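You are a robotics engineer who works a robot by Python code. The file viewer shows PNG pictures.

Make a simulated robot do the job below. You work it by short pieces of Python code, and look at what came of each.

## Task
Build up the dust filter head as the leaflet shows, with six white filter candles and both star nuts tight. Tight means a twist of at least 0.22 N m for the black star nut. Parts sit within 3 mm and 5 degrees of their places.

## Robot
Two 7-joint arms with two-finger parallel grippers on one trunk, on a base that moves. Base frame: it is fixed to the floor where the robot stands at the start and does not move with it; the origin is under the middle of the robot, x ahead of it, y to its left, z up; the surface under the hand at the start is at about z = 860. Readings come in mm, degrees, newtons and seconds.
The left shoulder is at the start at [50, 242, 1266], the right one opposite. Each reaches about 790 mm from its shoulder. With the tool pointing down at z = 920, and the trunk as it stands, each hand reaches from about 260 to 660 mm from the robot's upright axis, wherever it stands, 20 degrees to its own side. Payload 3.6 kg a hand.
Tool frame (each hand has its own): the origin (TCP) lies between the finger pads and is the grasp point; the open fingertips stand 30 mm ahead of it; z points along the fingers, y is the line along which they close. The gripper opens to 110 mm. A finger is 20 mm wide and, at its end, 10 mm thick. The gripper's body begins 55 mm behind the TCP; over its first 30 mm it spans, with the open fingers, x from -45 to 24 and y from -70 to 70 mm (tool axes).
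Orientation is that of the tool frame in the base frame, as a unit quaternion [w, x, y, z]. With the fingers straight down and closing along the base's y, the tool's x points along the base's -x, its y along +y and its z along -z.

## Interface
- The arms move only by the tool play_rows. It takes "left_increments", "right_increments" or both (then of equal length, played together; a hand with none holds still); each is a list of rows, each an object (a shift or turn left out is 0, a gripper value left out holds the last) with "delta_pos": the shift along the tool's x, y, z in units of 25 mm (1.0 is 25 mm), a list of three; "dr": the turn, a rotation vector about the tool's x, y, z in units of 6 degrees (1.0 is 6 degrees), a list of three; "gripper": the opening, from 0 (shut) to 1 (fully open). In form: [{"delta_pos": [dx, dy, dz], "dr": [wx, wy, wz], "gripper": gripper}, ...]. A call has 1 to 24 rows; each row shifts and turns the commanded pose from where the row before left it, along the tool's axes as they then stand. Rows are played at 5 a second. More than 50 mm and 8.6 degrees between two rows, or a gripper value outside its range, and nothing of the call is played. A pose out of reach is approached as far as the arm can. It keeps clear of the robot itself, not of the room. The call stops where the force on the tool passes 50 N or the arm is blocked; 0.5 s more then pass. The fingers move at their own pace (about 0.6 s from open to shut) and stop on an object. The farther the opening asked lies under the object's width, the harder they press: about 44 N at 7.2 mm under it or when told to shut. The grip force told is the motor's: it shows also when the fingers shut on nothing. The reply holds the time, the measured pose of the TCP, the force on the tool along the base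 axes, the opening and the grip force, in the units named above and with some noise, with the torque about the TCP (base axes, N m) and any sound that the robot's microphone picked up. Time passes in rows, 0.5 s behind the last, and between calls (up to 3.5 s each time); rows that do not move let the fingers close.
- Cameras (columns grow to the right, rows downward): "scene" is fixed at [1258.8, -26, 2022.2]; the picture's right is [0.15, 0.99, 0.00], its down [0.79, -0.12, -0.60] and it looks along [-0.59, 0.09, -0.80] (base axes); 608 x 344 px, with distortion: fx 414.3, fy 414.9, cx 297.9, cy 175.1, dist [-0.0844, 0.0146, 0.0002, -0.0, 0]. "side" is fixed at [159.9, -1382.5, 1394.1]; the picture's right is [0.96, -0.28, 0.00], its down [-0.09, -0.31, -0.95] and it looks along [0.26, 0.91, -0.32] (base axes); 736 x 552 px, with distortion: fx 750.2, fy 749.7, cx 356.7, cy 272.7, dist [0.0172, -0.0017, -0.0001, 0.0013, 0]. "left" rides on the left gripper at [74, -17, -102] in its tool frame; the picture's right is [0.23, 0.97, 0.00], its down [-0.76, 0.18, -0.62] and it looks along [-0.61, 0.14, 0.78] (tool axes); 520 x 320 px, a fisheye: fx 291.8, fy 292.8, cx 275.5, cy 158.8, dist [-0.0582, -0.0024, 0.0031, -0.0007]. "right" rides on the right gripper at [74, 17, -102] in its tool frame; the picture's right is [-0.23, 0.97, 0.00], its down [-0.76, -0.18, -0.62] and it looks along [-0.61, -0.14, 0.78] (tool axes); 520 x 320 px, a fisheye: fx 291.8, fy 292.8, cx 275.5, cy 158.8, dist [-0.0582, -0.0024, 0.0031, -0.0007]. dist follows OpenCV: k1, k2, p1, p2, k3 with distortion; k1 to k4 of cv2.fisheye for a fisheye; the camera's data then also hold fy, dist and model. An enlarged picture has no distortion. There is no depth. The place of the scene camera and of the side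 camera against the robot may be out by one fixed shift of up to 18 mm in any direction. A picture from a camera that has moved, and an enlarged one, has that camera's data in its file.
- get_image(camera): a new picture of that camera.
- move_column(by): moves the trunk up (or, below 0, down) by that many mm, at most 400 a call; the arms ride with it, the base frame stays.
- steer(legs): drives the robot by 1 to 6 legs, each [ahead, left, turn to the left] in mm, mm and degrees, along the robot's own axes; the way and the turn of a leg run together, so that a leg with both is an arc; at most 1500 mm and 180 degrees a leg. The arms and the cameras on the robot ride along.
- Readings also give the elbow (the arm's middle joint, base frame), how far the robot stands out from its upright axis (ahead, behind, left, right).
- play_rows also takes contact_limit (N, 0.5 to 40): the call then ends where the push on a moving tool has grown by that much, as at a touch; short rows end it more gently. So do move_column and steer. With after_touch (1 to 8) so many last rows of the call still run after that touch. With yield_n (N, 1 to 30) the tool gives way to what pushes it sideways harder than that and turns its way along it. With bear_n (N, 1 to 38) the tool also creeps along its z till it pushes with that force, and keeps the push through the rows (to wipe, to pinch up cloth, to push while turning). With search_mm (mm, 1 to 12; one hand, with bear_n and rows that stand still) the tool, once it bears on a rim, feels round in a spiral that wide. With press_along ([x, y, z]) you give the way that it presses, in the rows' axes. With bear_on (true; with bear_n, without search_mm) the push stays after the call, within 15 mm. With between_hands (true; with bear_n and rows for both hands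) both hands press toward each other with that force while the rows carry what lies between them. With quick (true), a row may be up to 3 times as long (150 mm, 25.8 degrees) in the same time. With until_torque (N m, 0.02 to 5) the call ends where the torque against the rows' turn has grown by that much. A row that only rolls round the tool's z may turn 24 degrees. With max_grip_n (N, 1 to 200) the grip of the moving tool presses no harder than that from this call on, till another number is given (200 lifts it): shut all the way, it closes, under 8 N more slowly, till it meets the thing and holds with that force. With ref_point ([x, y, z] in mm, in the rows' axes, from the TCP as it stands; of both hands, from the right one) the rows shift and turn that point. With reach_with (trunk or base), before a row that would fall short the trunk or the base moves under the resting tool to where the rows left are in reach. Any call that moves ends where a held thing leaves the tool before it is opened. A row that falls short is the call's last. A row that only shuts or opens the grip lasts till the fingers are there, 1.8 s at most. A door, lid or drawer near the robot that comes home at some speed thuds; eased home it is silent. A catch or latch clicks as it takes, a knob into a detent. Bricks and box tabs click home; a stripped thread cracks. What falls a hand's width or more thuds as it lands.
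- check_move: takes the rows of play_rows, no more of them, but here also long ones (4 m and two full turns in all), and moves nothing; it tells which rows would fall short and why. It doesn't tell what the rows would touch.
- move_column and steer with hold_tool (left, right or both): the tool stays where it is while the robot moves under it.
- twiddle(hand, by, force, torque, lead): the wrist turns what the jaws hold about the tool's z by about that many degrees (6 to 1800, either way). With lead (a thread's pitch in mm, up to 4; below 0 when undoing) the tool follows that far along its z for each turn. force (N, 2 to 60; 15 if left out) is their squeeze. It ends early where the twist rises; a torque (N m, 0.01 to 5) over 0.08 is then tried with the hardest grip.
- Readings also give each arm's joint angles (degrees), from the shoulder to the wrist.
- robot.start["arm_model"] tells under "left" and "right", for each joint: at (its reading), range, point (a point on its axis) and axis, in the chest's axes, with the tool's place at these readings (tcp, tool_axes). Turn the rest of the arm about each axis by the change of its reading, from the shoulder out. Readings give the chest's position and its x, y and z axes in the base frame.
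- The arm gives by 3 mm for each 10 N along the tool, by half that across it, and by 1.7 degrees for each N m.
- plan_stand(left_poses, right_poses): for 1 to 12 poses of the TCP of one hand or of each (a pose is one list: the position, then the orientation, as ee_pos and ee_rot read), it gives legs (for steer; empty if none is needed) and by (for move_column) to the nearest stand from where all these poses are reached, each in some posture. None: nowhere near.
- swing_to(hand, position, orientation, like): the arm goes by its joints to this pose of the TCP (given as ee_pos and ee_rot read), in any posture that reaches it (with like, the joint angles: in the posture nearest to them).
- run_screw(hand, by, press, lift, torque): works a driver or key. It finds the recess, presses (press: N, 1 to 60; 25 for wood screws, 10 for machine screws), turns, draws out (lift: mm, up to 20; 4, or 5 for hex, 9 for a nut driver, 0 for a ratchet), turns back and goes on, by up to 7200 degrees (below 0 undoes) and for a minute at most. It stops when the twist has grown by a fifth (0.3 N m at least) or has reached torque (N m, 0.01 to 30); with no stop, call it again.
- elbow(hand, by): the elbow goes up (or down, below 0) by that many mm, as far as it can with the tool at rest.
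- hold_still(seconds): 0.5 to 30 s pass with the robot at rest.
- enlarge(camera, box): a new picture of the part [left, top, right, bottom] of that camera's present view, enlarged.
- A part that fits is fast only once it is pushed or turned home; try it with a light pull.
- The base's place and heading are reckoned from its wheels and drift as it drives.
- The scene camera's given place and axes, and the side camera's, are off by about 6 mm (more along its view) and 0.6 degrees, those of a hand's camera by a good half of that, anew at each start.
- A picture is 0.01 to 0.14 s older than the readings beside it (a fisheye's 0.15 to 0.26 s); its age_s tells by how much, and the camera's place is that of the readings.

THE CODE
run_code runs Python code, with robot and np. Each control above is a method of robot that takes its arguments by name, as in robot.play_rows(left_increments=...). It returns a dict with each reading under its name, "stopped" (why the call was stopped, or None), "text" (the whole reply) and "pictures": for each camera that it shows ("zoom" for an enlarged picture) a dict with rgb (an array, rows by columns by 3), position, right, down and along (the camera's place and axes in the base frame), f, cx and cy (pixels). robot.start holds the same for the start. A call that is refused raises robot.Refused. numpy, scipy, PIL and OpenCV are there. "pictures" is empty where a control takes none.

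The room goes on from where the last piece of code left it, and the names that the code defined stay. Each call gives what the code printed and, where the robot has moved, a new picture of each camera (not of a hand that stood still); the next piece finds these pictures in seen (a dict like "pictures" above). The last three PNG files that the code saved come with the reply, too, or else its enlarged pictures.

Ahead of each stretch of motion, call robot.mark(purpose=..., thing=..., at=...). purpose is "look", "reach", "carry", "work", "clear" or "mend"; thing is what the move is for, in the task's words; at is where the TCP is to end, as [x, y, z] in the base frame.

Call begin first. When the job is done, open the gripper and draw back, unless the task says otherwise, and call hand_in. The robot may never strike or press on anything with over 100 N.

Request:
begin()

```text
The code runs in /workdir/runs/start0.
clock: 0.0
left_ee_pos: [423.0, 146.5, 1286.2]
left_ee_rot: [0.0, -0.001, 1.0, 0.0]
left_contact_force: [0.5, 0.1, -0.4]
left_moment: [0.01, 0.0, 0.0]
left_grip_width: 110.1
left_gripper_force: 0.1
left_joint angles: [132.0, 33.6, -100.3, 98.1, 162.1, -119.0, 103.8]
left_elbow: [275.1, 392.0, 1425.4]
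right_ee_pos: [444.9, -261.7, 1194.9]
right_ee_rot: [-0.001, 0.0, 1.0, 0.0]
right_contact_force: [0.3, -0.5, -0.3]
right_moment: [0.0, 0.01, 0.01]
right_grip_width: 110.4
right_gripper_force: 0.0
right_joint angles: [119.8, 52.1, -100.8, 104.8, -112.0, 116.5, -166.9]
right_elbow: [248.4, -470.2, 1352.0]
trunk travel left (down, up): [-381.0, 382.0]
robot x, y, heading: [-2.7, 2.5, 0.1]
stands out: [500.0, 270.0, 459.0, 540.0]
chest position: [30.6, -0.2, 1268.7]
chest axes: [[0.9964, 0.0, -0.085], [0.0, 1.0, 0.0001], [0.085, -0.0001, 0.9964]]
at 0 s; pictures: scene, right, left, side
```

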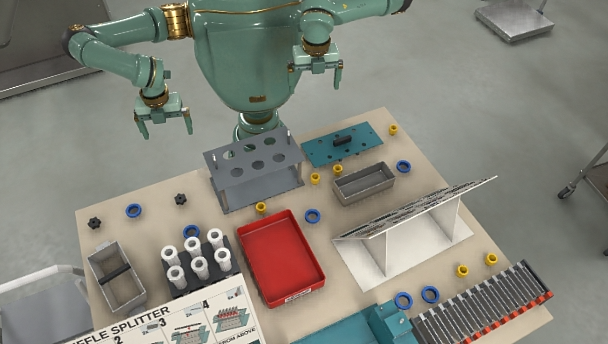

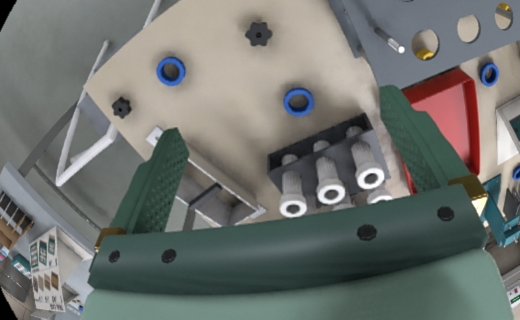

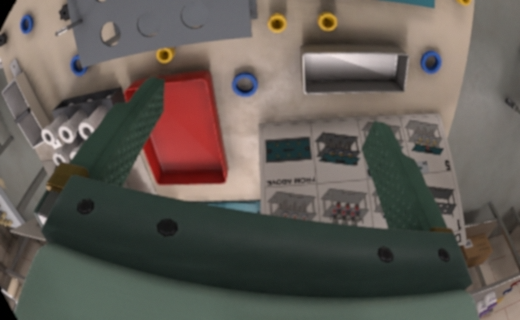

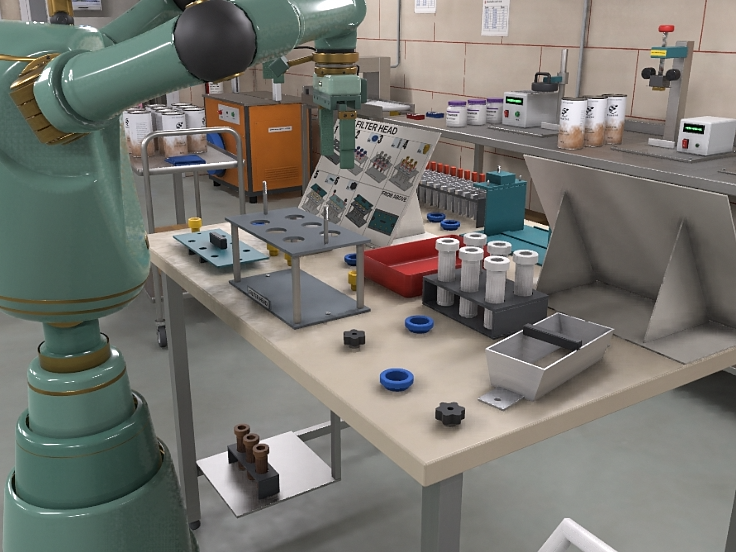

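```python
from PIL import Image
import cv2
def sv(im,name,sc=1):
    a=Image.fromarray(np.asarray(im).astype(np.uint8))
    if sc!=1: a=a.resize((int(a.width*sc),int(a.height*sc)),Image.LANCZOS)
    a.save(name)
r=robot.enlarge(camera="side",box=[295,110,445,250])
print(r['text'])
z=r['pictures']['zoom']; print({k:(v if k!='rgb' else v.shape) for k,v in z.items()})
r=robot.enlarge(camera="left",box=[255,105,475,245])
print({k:(v if k!='rgb' else v.shape) for k,v in robot.start['pictures']['left'].items()})
print(robot.start.keys())
print(robot.start['arm_model'])
```

```text
3.93 times; it has an f, cx and cy of its own
{'position': array([  159.9, -1382.5,  1394.1]), 'right': array([ 0.9602, -0.2792,  0.    ]), 'down': array([-0.0897, -0.3085, -0.947 ]), 'along': array([ 0.2644,  0.9093, -0.3213]), 'f': 2949.3, 'cx': 315.8, 'cy': 639.6, 'age_s': 0.035, 'rgb': (550, 736, 3)}
{'position': array([ 348.1,  129.4, 1386.8]), 'right': array([-2.280e-01,  9.736e-01,  3.000e-04]), 'down': array([0.7618, 0.1782, 0.6228]), 'along': array([ 0.6063,  0.1422, -0.7824]), 'f': 291.8, 'cx': 275.5, 'cy': 158.8, 'fy': 292.8, 'dist': array([-0.0582, -0.0024,  0.0031, -0.0007]), 'model': 'fisheye', 'age_s': 0.213, 'rgb': (320, 520, 3)}
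dict_keys(['stopped', 'text', 'clock', 'left_ee_pos', 'left_ee_rot', 'left_contact_force', 'left_moment', 'left_grip_width', 'left_gripper_force', 'left_joint angles', 'left_elbow', 'right_ee_pos', 'right_ee_rot', 'right_contact_force', 'right_moment', 'right_grip_width', 'right_gripper_force', 'right_joint angles', 'right_elbow', 'trunk travel left (down, up)', 'robot x, y, heading', 'stands out', 'chest position', 'chest axes', 'pictures', 'arm_model'])
{'left': {'at': [131.98, 33.61, -100.33, 98.05, 162.12, -118.98, 103.83], 'range': [[-66.0, 170.0], [-23.0, 147.0], [-147.0, 147.0], [2.0, 144.0], [-164.0, 164.0], [-164.0, 164.0], [-172.0, 172.0]], 'point': [[19.4, 173.8, 0.2], [19.4, 241.8, 0.2], [77.3, 293.6, 52.4], [227.7, 390.6, 180.8], [287.6, 321.3, 211.8], [372.4, 147.3, 241.3], [377.1, 147.2, 186.5]], 'axis': [[0.0, -1.0, 0.0001], [-0.6693, 0.0, 0.743], [-0.6188, -0.5535, -0.5574], [0.5847, 0.1493, -0.7974], [-0.4327, 0.8888, -0.1509], [-0.8807, 0.2063, 0.4264], [-0.0855, 0.0002, 0.9963]], 'slides': [False, False, False, False, False, False, False], 'tcp': [388.6, 147.2, 52.0], 'tool_axes': [[-0.9963, -0.0009, -0.0855], [-0.0009, 1.0, -0.0003], [0.0855, -0.0002, -0.9963]]}, 'right': {'at': [119.77, 52.07, -100.81, 104.82, -112.02, 116.55, -166.94], 'range': [[-66.0, 170.0], [-23.0, 147.0], [-147.0, 147.0], [2.0, 144.0], [-164.0, 164.0], [-164.0, 164.0], [-172.0, 172.0]], 'point': [[19.4, -173.6, 0.2], [19.4, -241.6, 0.2], [69.3, -315.5, 28.8], [208.1, -470.1, 102.0], [284.5, -415.5, 124.9], [402.7, -261.7, 151.7], [407.4, -261.7, 96.9]], 'axis': [[0.0, -1.0, 0.0001], [0.497, -0.0001, -0.8678], [0.5334, -0.7888, 0.3055], [-0.3598, 0.1153, 0.9259], [0.6037, 0.7854, 0.1367], [-0.1523, 0.8436, -0.515], [0.085, 0.0, -0.9964]], 'slides': [False, False, False, False,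 False, False, False], 'tcp': [418.9, -261.7, -37.6], 'tool_axes': [[-0.9964, 0.0002, -0.085], [0.0002, 1.0, 0.0], [0.085, 0.0, -0.9964]]}}
at 0 s; pictures: 002_zoom.png, 003_zoom.png
```

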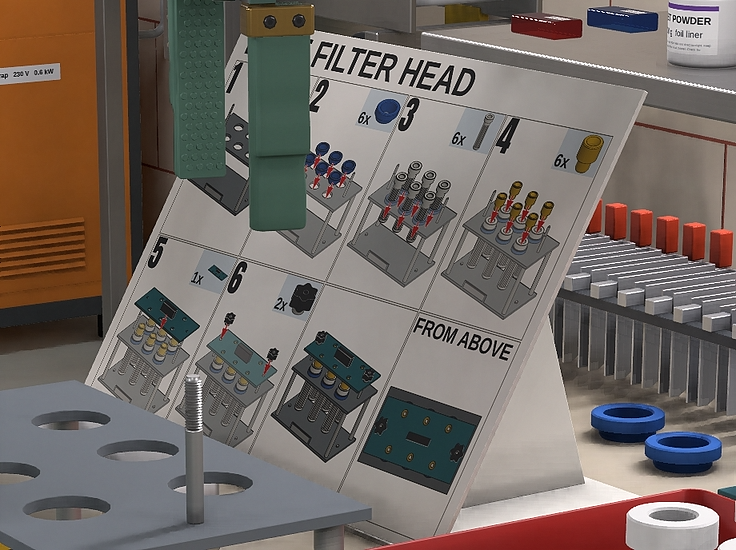

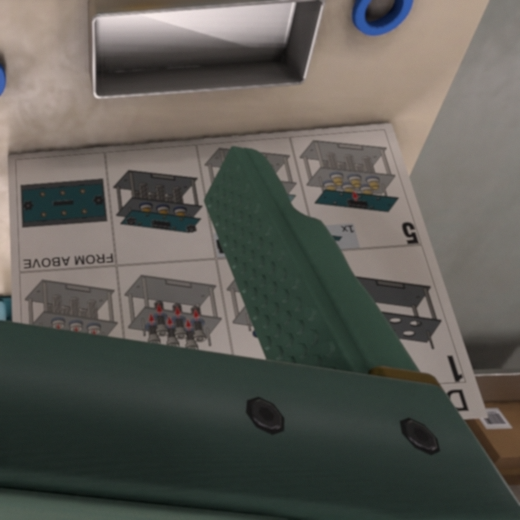

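```python
def zoom(cam,box,name=None,sc=1):
    r=robot.enlarge(camera=cam,box=list(box))
    z=r['pictures']['zoom']
    if name: sv(z['rgb'],name,sc)
    return z
z=zoom('side',[345,120,430,185],'a.png',1.5)
z=zoom('side',[305,165,395,232],'b.png',1.5)
z=zoom('side',[345,165,425,232],'c.png',1.5)
```

```text
at 0 s; pictures: a.png, b.png, c.png
```

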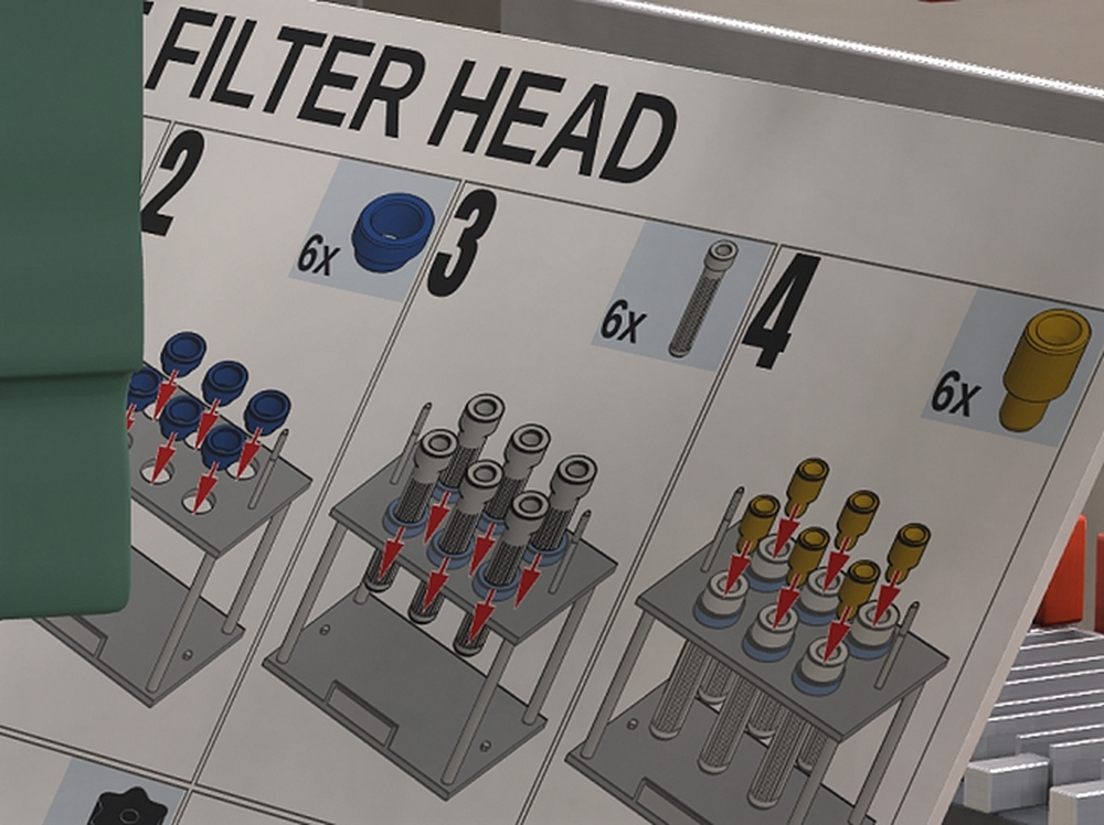

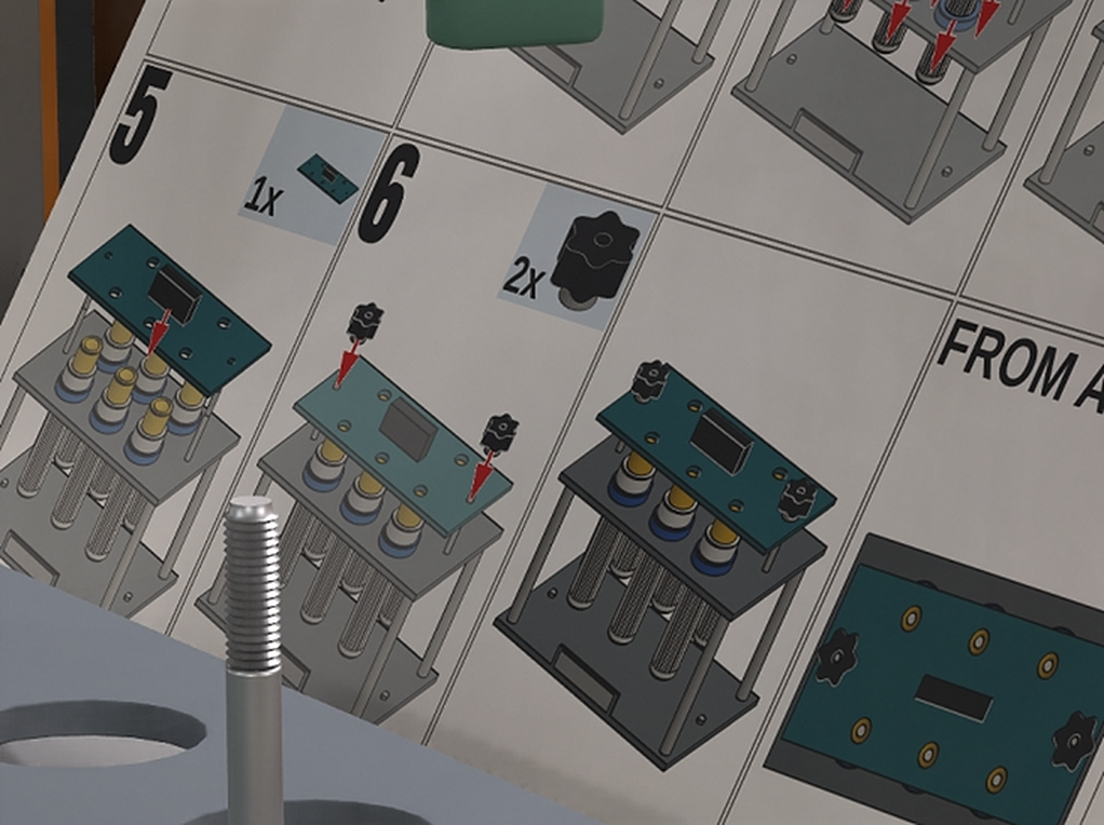

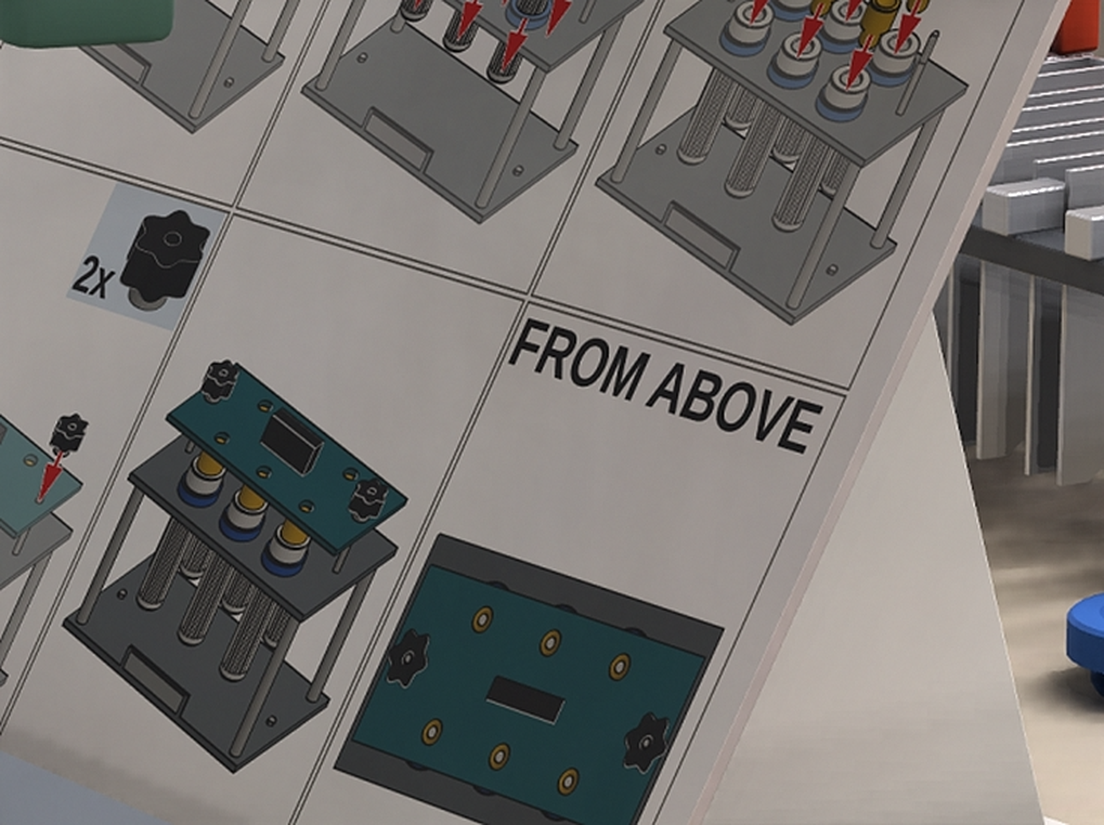

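```python
z=zoom('scene',[190,105,420,235],'a.png',2)
z=zoom('scene',[70,180,290,320],'b.png',2)
z=zoom('scene',[340,190,560,344],'c.png',2)
```

```text
at 0 s; pictures: a.png, b.png, c.png
```

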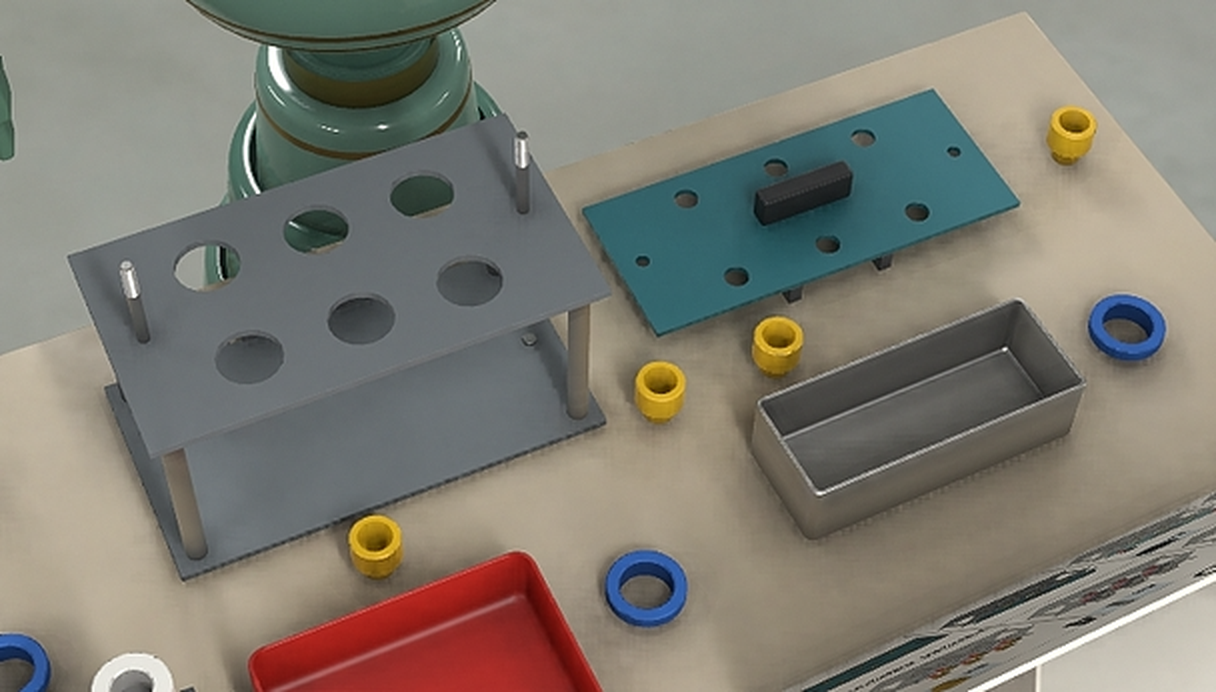

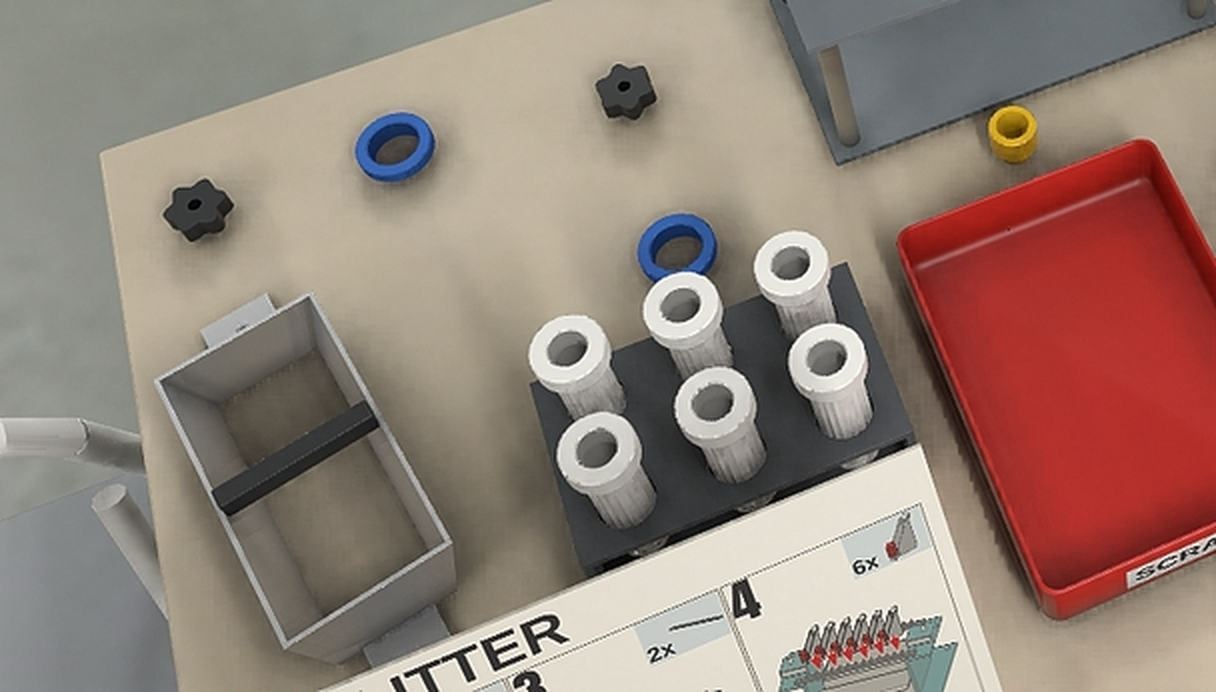

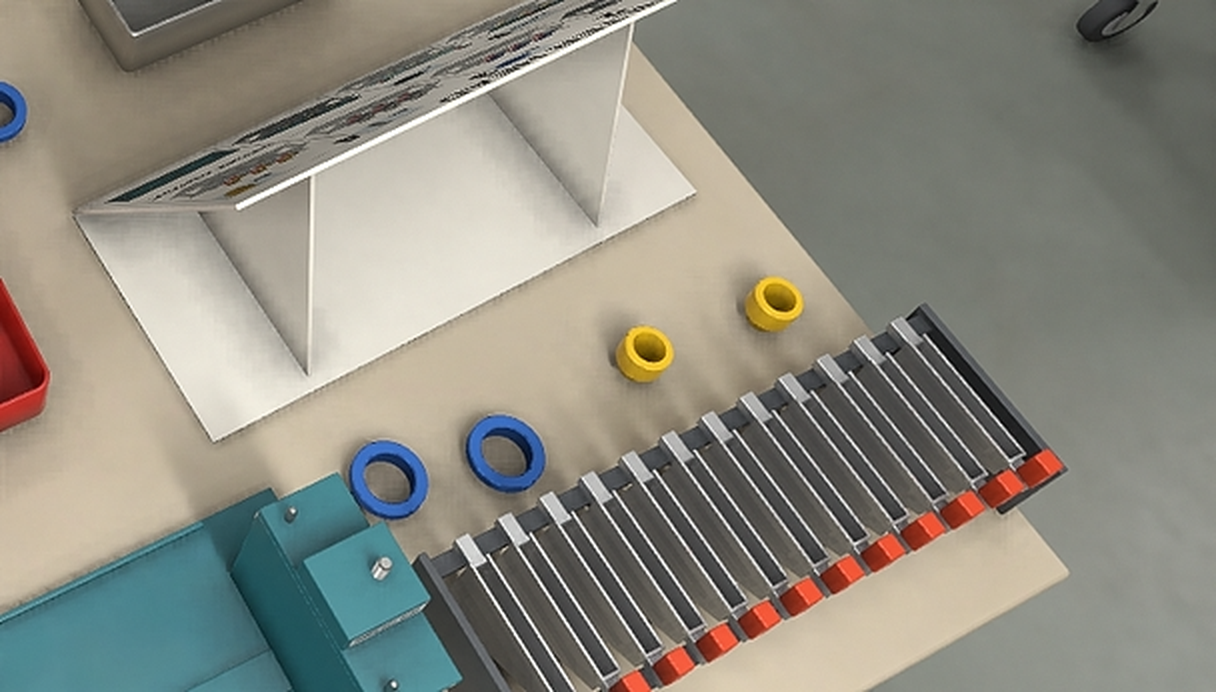

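```python
z=zoom('side',[165,170,385,335],'a.png',1.8)
z=zoom('side',[335,220,565,440],'b.png',1.8)
z=zoom('side',[190,400,350,520],'c.png',1.2)
```

```text
at 0 s; pictures: a.png, b.png, c.png
```

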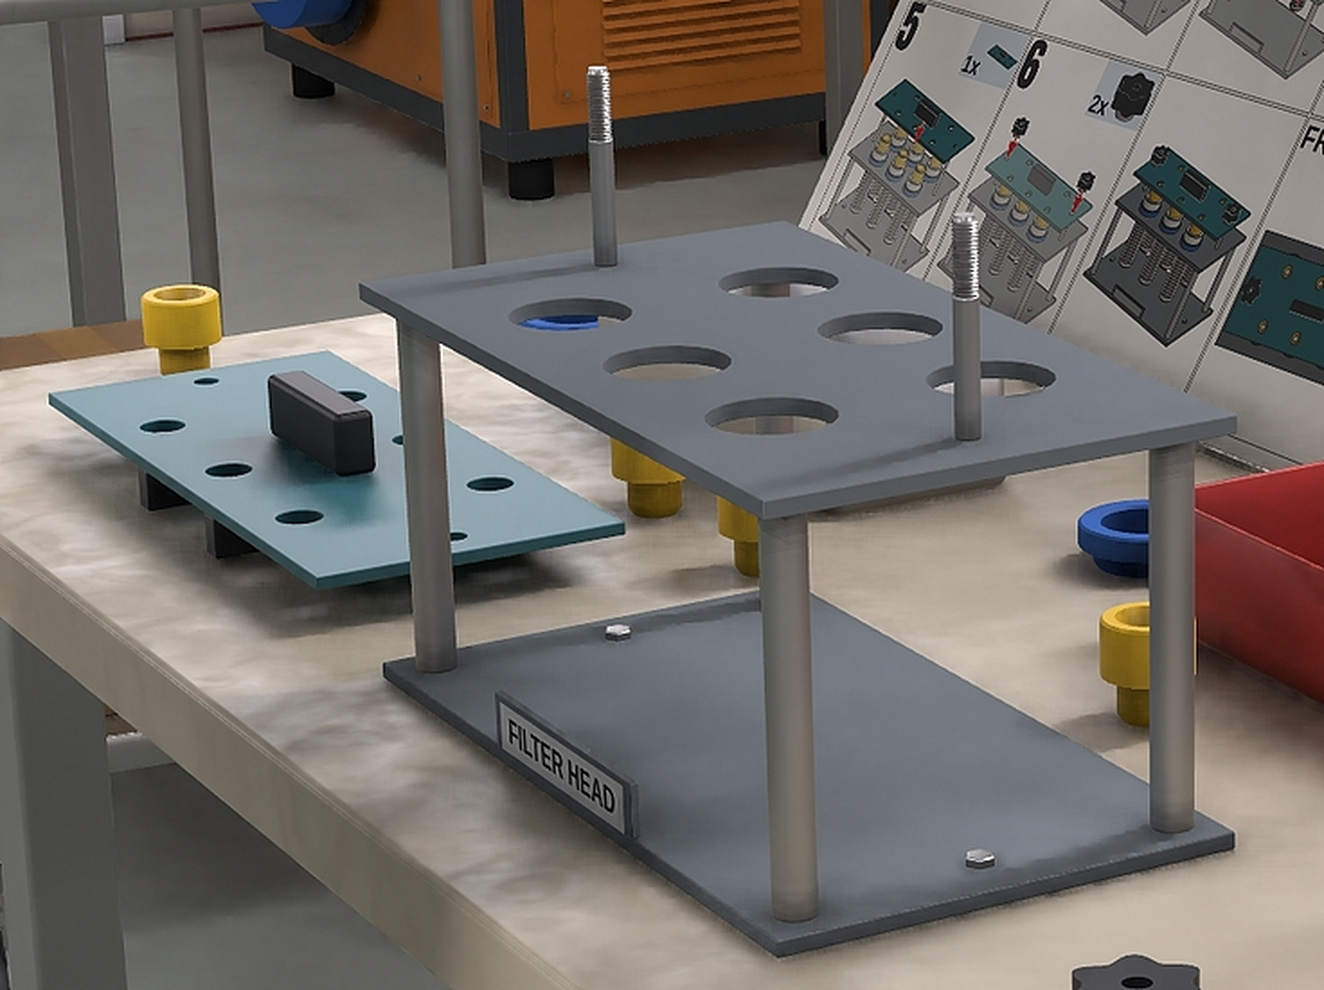

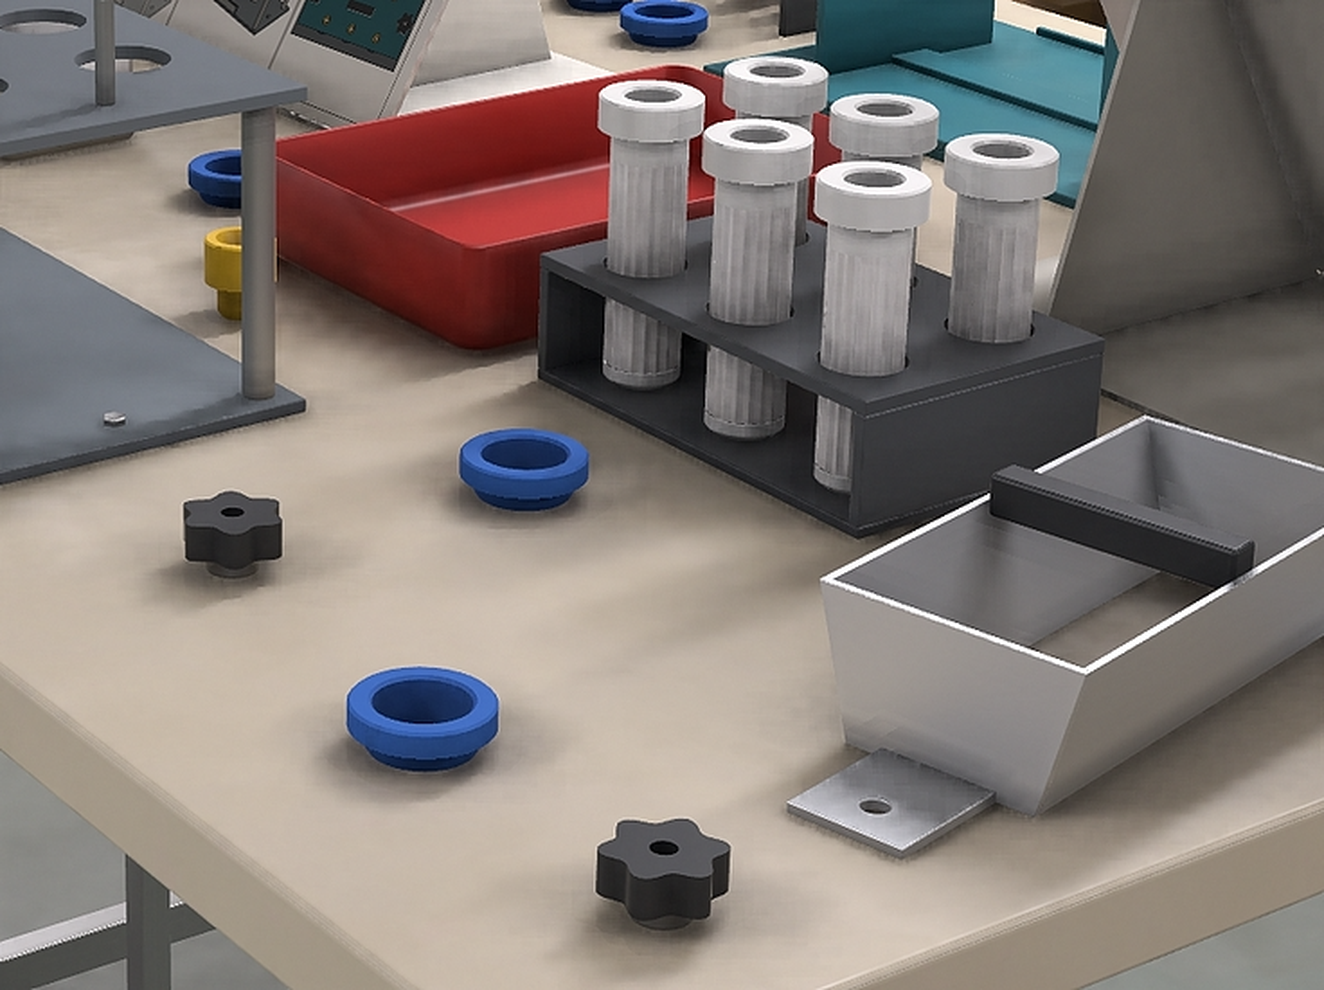

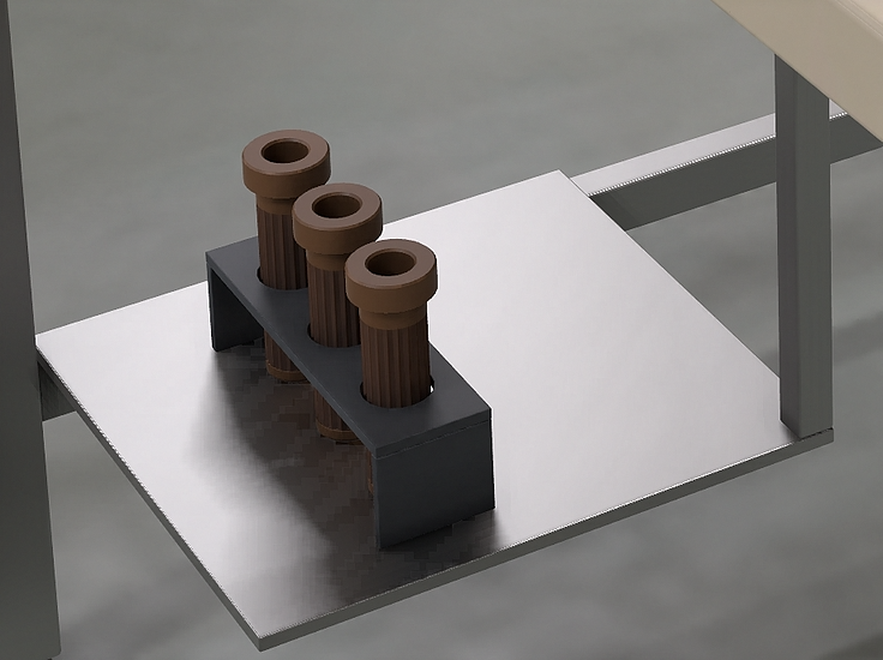

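```python
from scipy.spatial.transform import Rotation as Rot
from scipy.optimize import least_squares
import pickle
def q2R(q): return Rot.from_quat([q[1],q[2],q[3],q[0]]).as_matrix()
def R2q(R):
    q=Rot.from_matrix(R).as_quat(); return [q[3],q[0],q[1],q[2]]
def camR(c):
    M=np.array([c['right'],c['down'],c['along']],float)
    U,_,Vt=np.linalg.svd(M); return U@Vt
def K_(c): return np.array([[c['f'],0,c['cx']],[0,c.get('fy',c['f']),c['cy']],[0,0,1.]])
def proj(c,P):
    P=np.atleast_2d(np.array(P,float)); X=(P-c['position'])@camR(c).T
    d=c.get('dist',None)
    if d is None: uv=X[:,:2]/X[:,2:3]*[c['f'],c.get('fy',c['f'])]+[c['cx'],c['cy']]
    elif c.get('model')=='fisheye':
        rr=np.hypot(X[:,0],X[:,1]); th=np.arctan2(rr,X[:,2]); t2=th*th
        td=th*(1+d[0]*t2+d[1]*t2**2+d[2]*t2**3+d[3]*t2**4)
        uv=X[:,:2]*(td/np.maximum(rr,1e-9))[:,None]*[c['f'],c['fy']]+[c['cx'],c['cy']]
    else:
        uv=cv2.projectPoints(X.reshape(-1,1,3),np.zeros(3),np.zeros(3),K_(c),np.array(d,float))[0].reshape(-1,2)
    return uv
def ray(c,uv):
    uv=np.atleast_2d(np.array(uv,float)); d=c.get('dist',None)
    if d is None: n=(uv-[c['cx'],c['cy']])/[c['f'],c.get('fy',c['f'])]
    elif c.get('model')=='fisheye': n=cv2.fisheye.undistortPoints(uv.reshape(-1,1,2),K_(c),np.array(d,float)).reshape(-1,2)
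    else: n=cv2.undistortPoints(uv.reshape(-1,1,2),K_(c),np.array(d,float)).reshape(-1,2)
    v=np.c_[n,np.ones(len(n))]@camR(c); return v/np.linalg.norm(v,axis=1)[:,None]
def onz(c,uv,z):
    v=ray(c,uv); return c['position']+v*((z-c['position'][2])/v[:,2])[:,None]
def tri(obs):
    A=np.zeros((3,3));b=np.zeros(3);L=[]
    for c,uv in obs:
        v=ray(c,uv)[0]; M=np.eye(3)-np.outer(v,v); A+=M;b+=M@c['position'];L.append((M,c['position']))
    P=np.linalg.solve(A,b); return P,[round(float(np.linalg.norm(M@(P-p))),1) for M,p in L]
np.set_printoptions(precision=2,suppress=True,linewidth=160)
S0=robot.start['pictures']
for k in S0: print(k,{a:b for a,b in S0[k].items() if a!='rgb'})
sc,sd,cl,cr=S0['scene'],S0['side'],S0['left'],S0['right']
print('ring1',tri([(sc,(133.5,210)),(sd,(396.5,375.5)),(cr,(171,71))]))
print('nut1',tri([(sc,(94,222)),(sd,(450,408)),(cr,(121,107))]))
print('nut2',tri([(sc,(180,198)),(sd,(354,333)),(cr,(259,34))]))
for n,uv in dict(r1=(133,211),r2=(191,232),r3=(312,216),r4=(403,166),r5=(404,301),r6=(430,295)).items(): print(n,onz(sc,uv,876))
for n,uv in dict(y1=(261,206),y2=(315,176),y3=(338,168),y4=(394,127),y5=(463,269),y6=(492,257)).items(): print(n,onz(sc,uv,895))
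for n,uv in dict(a=(76,211),b=(385,106),c=(553,318)).items(): print(n,onz(sc,uv,860))
sv(sc['rgb'],'a.png',2.5);sv(cl['rgb'],'b.png',2.5);sv(cr['rgb'],'c.png',2.5)
```

```text
scene {'position': array([1258.8,  -26. , 2022.2]), 'right': array([0.15, 0.99, 0.  ]), 'down': array([ 0.79, -0.12, -0.6 ]), 'along': array([-0.59,  0.09, -0.8 ]), 'f': 414.3, 'cx': 297.9, 'cy': 175.1, 'fy': 414.9, 'dist': array([-0.08,  0.01,  0.  , -0.  ,  0.  ]), 'model': 'radial', 'age_s': 0.025}
right {'position': array([ 371.4, -244.4, 1295.8]), 'right': array([0.23, 0.97, 0.  ]), 'down': array([ 0.76, -0.18,  0.62]), 'along': array([ 0.61, -0.14, -0.78]), 'f': 291.8, 'cx': 275.5, 'cy': 158.8, 'fy': 292.8, 'dist': array([-0.06, -0.  ,  0.  , -0.  ]), 'model': 'fisheye', 'age_s': 0.166}
left {'position': array([ 348.1,  129.4, 1386.8]), 'right': array([-0.23,  0.97,  0.  ]), 'down': array([0.76, 0.18, 0.62]), 'along': array([ 0.61,  0.14, -0.78]), 'f': 291.8, 'cx': 275.5, 'cy': 158.8, 'fy': 292.8, 'dist': array([-0.06, -0.  ,  0.  , -0.  ]), 'model': 'fisheye', 'age_s': 0.213}
side {'position': array([  159.9, -1382.5,  1394.1]), 'right': array([ 0.96, -0.28,  0.  ]), 'down': array([-0.09, -0.31, -0.95]), 'along': array([ 0.26,  0.91, -0.32]), 'f': 750.2, 'cx': 356.7, 'cy': 272.7, 'fy': 749.7, 'dist': array([ 0.02, -0.  , -0.  ,  0.  ,  0.  ]), 'model': 'radial', 'age_s': 0.035}
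ring1 (array([ 488.93, -443.18,  892.21]), [7.5, 6.8, 11.4])
nut1 (array([ 520.7 , -564.2 ,  895.84]), [8.6, 9.2, 14.4])
nut2 (array([ 468.07, -292.99,  901.39]), [6.3, 5.4, 9.2])
r1 [[ 483.95 -457.78  876.  ]]
r2 [[ 589.31 -266.78  876.  ]]
r3 [[586.68 119.39 876.  ]]
r4 [[433.38 470.33 876.  ]]
r5 [[902.59 331.61 876.  ]]
r6 [[897.61 411.17 876.  ]]
y1 [[537.14 -38.89 895.  ]]
y2 [[444.69 153.11 895.  ]]
y3 [[422.69 237.08 895.  ]]
y4 [[264.51 483.54 895.  ]]
y5 [[843.6  526.97 895.  ]]
y6 [[821.28 629.7  895.  ]]
a [[ 445.7  -659.05  860.  ]]
b [[117.23 496.39 860.  ]]
c [[1019.57  751.23  860.  ]]
at 0 s; pictures: a.png, b.png, c.png
```

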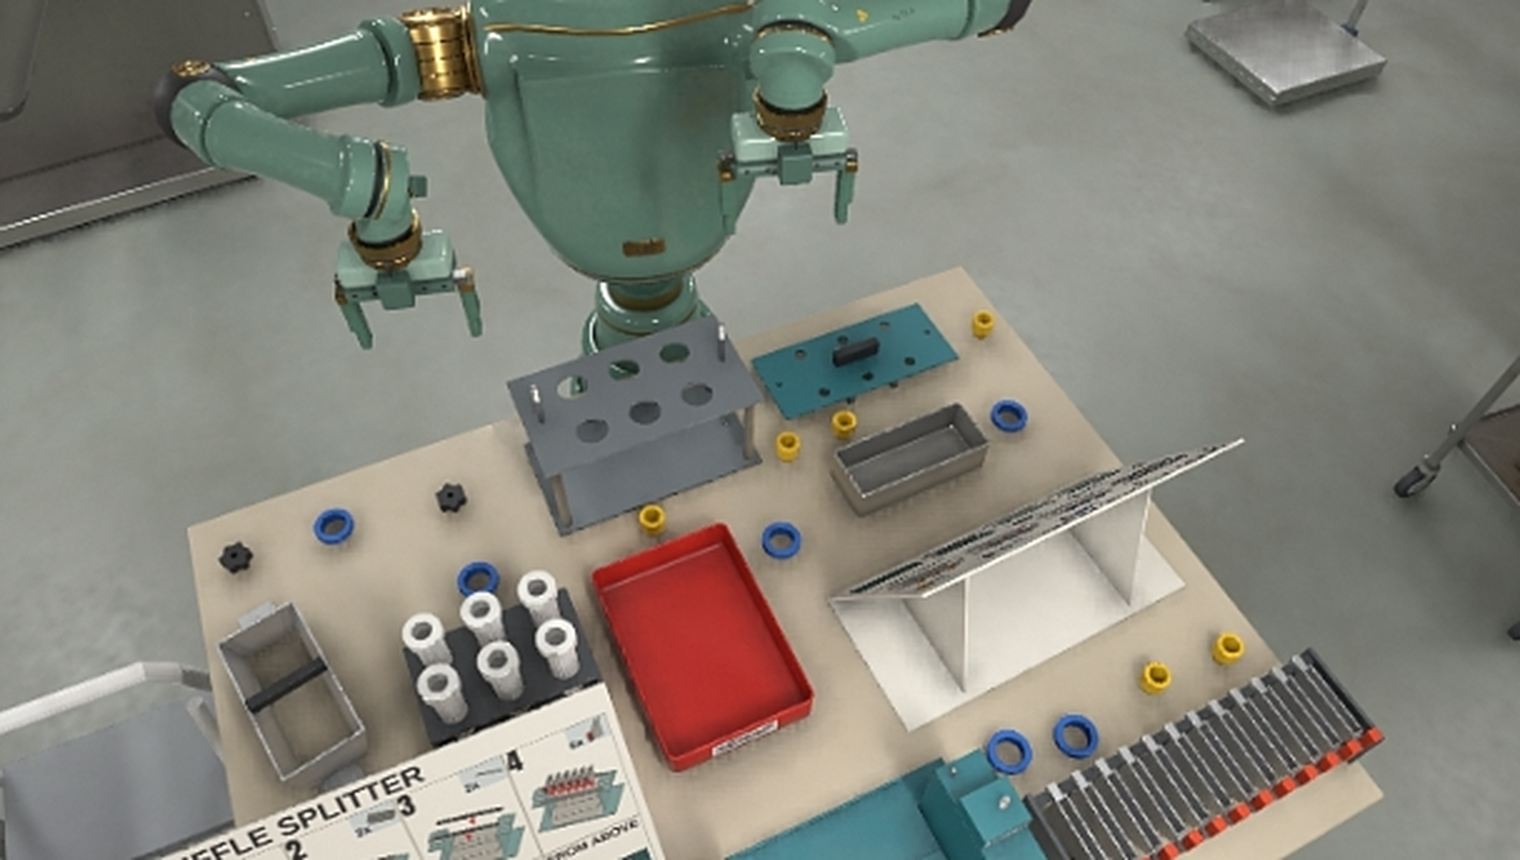

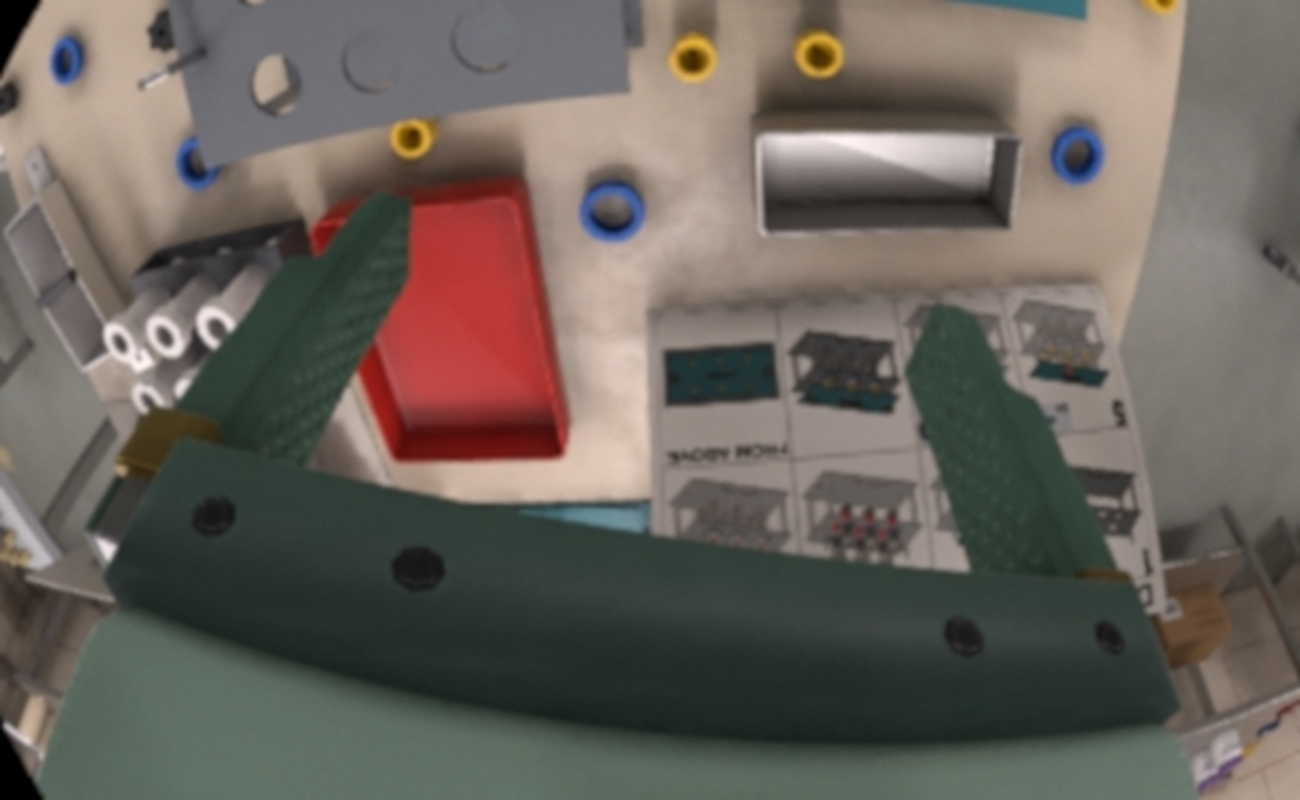

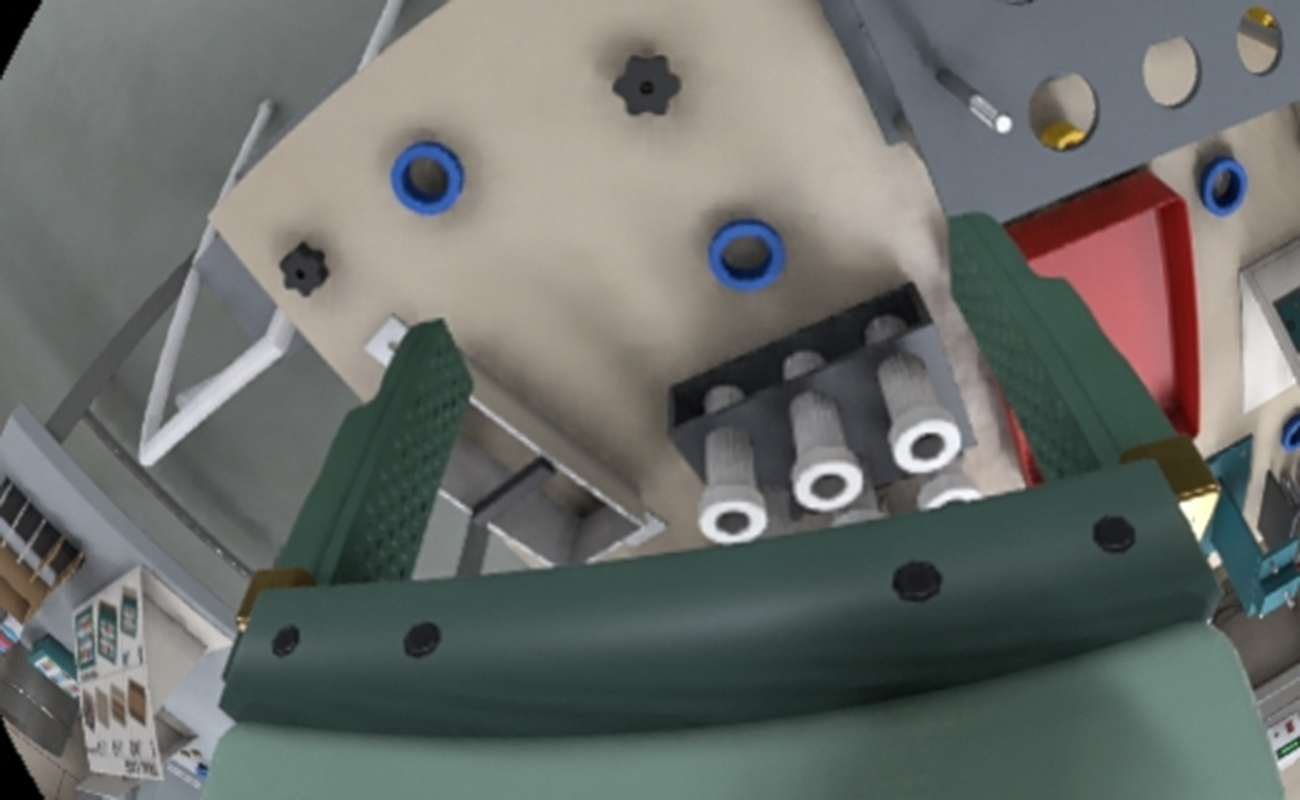

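```python
import time
t=time.time()
z=zoom('scene',[200,120,301,177]); print({k:(v if k!='rgb' else v.shape) for k,v in z.items()}, time.time()-t)
z=zoom('scene',[200,120,257,177]); print({k:(v if k!='rgb' else v.shape) for k,v in z.items()})
z=zoom('right',[220,10,320,120]); print({k:(v if k!='rgb' else v.shape) for k,v in z.items()})
z=zoom('right',[100,10,420,200]); print({k:(v if k!='rgb' else v.shape) for k,v in z.items()})
print(repr(sc['right'].tolist()),sc['dist'].tolist(),sd['dist'].tolist())
import os; print(os.listdir('.'), os.cpu_count())
```

```text
{'position': array([1258.8,  -26. , 2022.2]), 'right': array([0.15, 0.99, 0.  ]), 'down': array([ 0.79, -0.12, -0.6 ]), 'along': array([-0.59,  0.09, -0.8 ]), 'f': 2480.3, 'cx': 589.5, 'cy': 332.7, 'age_s': 0.025, 'rgb': (346, 608, 3)} 0.5564992427825928
{'position': array([1258.8,  -26. , 2022.2]), 'right': array([0.15, 0.99, 0.  ]), 'down': array([ 0.79, -0.12, -0.6 ]), 'along': array([-0.59,  0.09, -0.8 ]), 'f': 2498.6, 'cx': 724.3, 'cy': 333.9, 'age_s': 0.025, 'rgb': (346, 608, 3)}
{'position': array([ 371.4, -244.4, 1295.8]), 'right': array([0.23, 0.97, 0.  ]), 'down': array([ 0.76, -0.18,  0.62]), 'along': array([ 0.61, -0.14, -0.78]), 'f': 1171.3, 'cx': 285.4, 'cy': 676.2, 'age_s': 0.166, 'rgb': (520, 520, 3)}
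{'position': array([ 371.4, -244.4, 1295.8]), 'right': array([0.23, 0.97, 0.  ]), 'down': array([ 0.76, -0.18,  0.62]), 'along': array([ 0.61, -0.14, -0.78]), 'f': 359.7, 'cx': 293.9, 'cy': 354.1, 'age_s': 0.166, 'rgb': (520, 520, 3)}
[0.1466, 0.9892, 0.0] [-0.0844, 0.0146, 0.0002, -0.0, 0.0] [0.0172, -0.0017, -0.0001, 0.0013, 0.0]
['now.json', '.link', '.new', 'a.png', '.mark', 'c.png', '.shown', 'printed.txt', 'pics', 'b.png'] 2
at 0 s; pictures: 014_zoom.png, 015_zoom.png, 016_zoom.png
```

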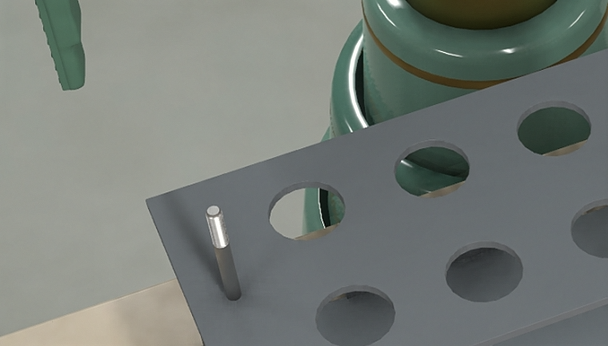

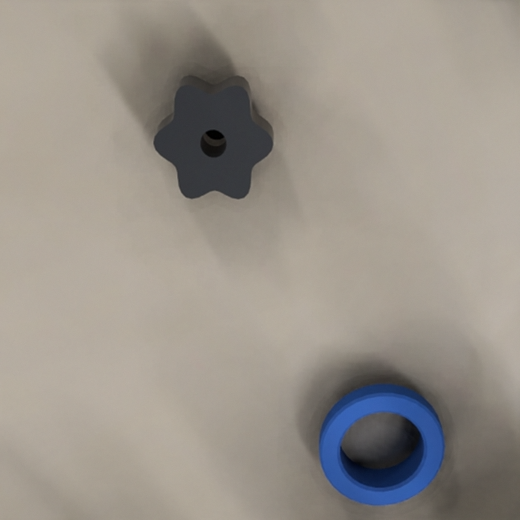

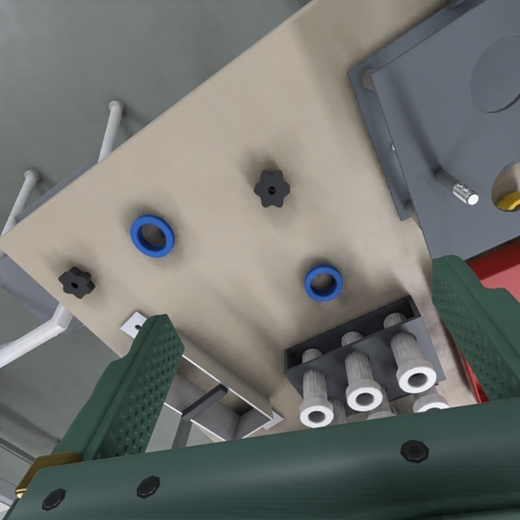

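```python
from PIL import ImageDraw
def crop(z,box,s):
    a=Image.fromarray(z['rgb']).crop(box); return a.resize((int(a.width*s),int(a.height*s)),Image.BICUBIC)
def grid(im,box,s,step=20):
    d=ImageDraw.Draw(im)
    for x in range((box[0]//step+1)*step,box[2],step):
        X=(x+.5-box[0])*s; d.line([X,0,X,8],fill=(255,0,0)); d.text((X+2,8),str(x),fill=(255,0,0))
    for y in range((box[1]//step+1)*step,box[3],step):
        Y=(y+.5-box[1])*s; d.line([0,Y,8,Y],fill=(255,0,0)); d.text((10,Y-5),str(y),fill=(255,0,0))
    return im
Zs1=zoom('side',[365,350,487,442],'a.png',2)
Zs2=zoom('side',[415,230,560,339],'b.png',2)
Zs3=zoom('side',[170,195,292,287],'c.png',2)
for z in (Zs1,Zs2,Zs3): print(z['f'],z['cx'],z['cy'],z['rgb'].shape)
```

```text
4486.0 -45.8 -462.1 (550, 736, 3)
3789.4 -291.5 215.5 (550, 736, 3)
4486.0 1119.7 464.9 (550, 736, 3)
at 0 s; pictures: a.png, b.png, c.png
```

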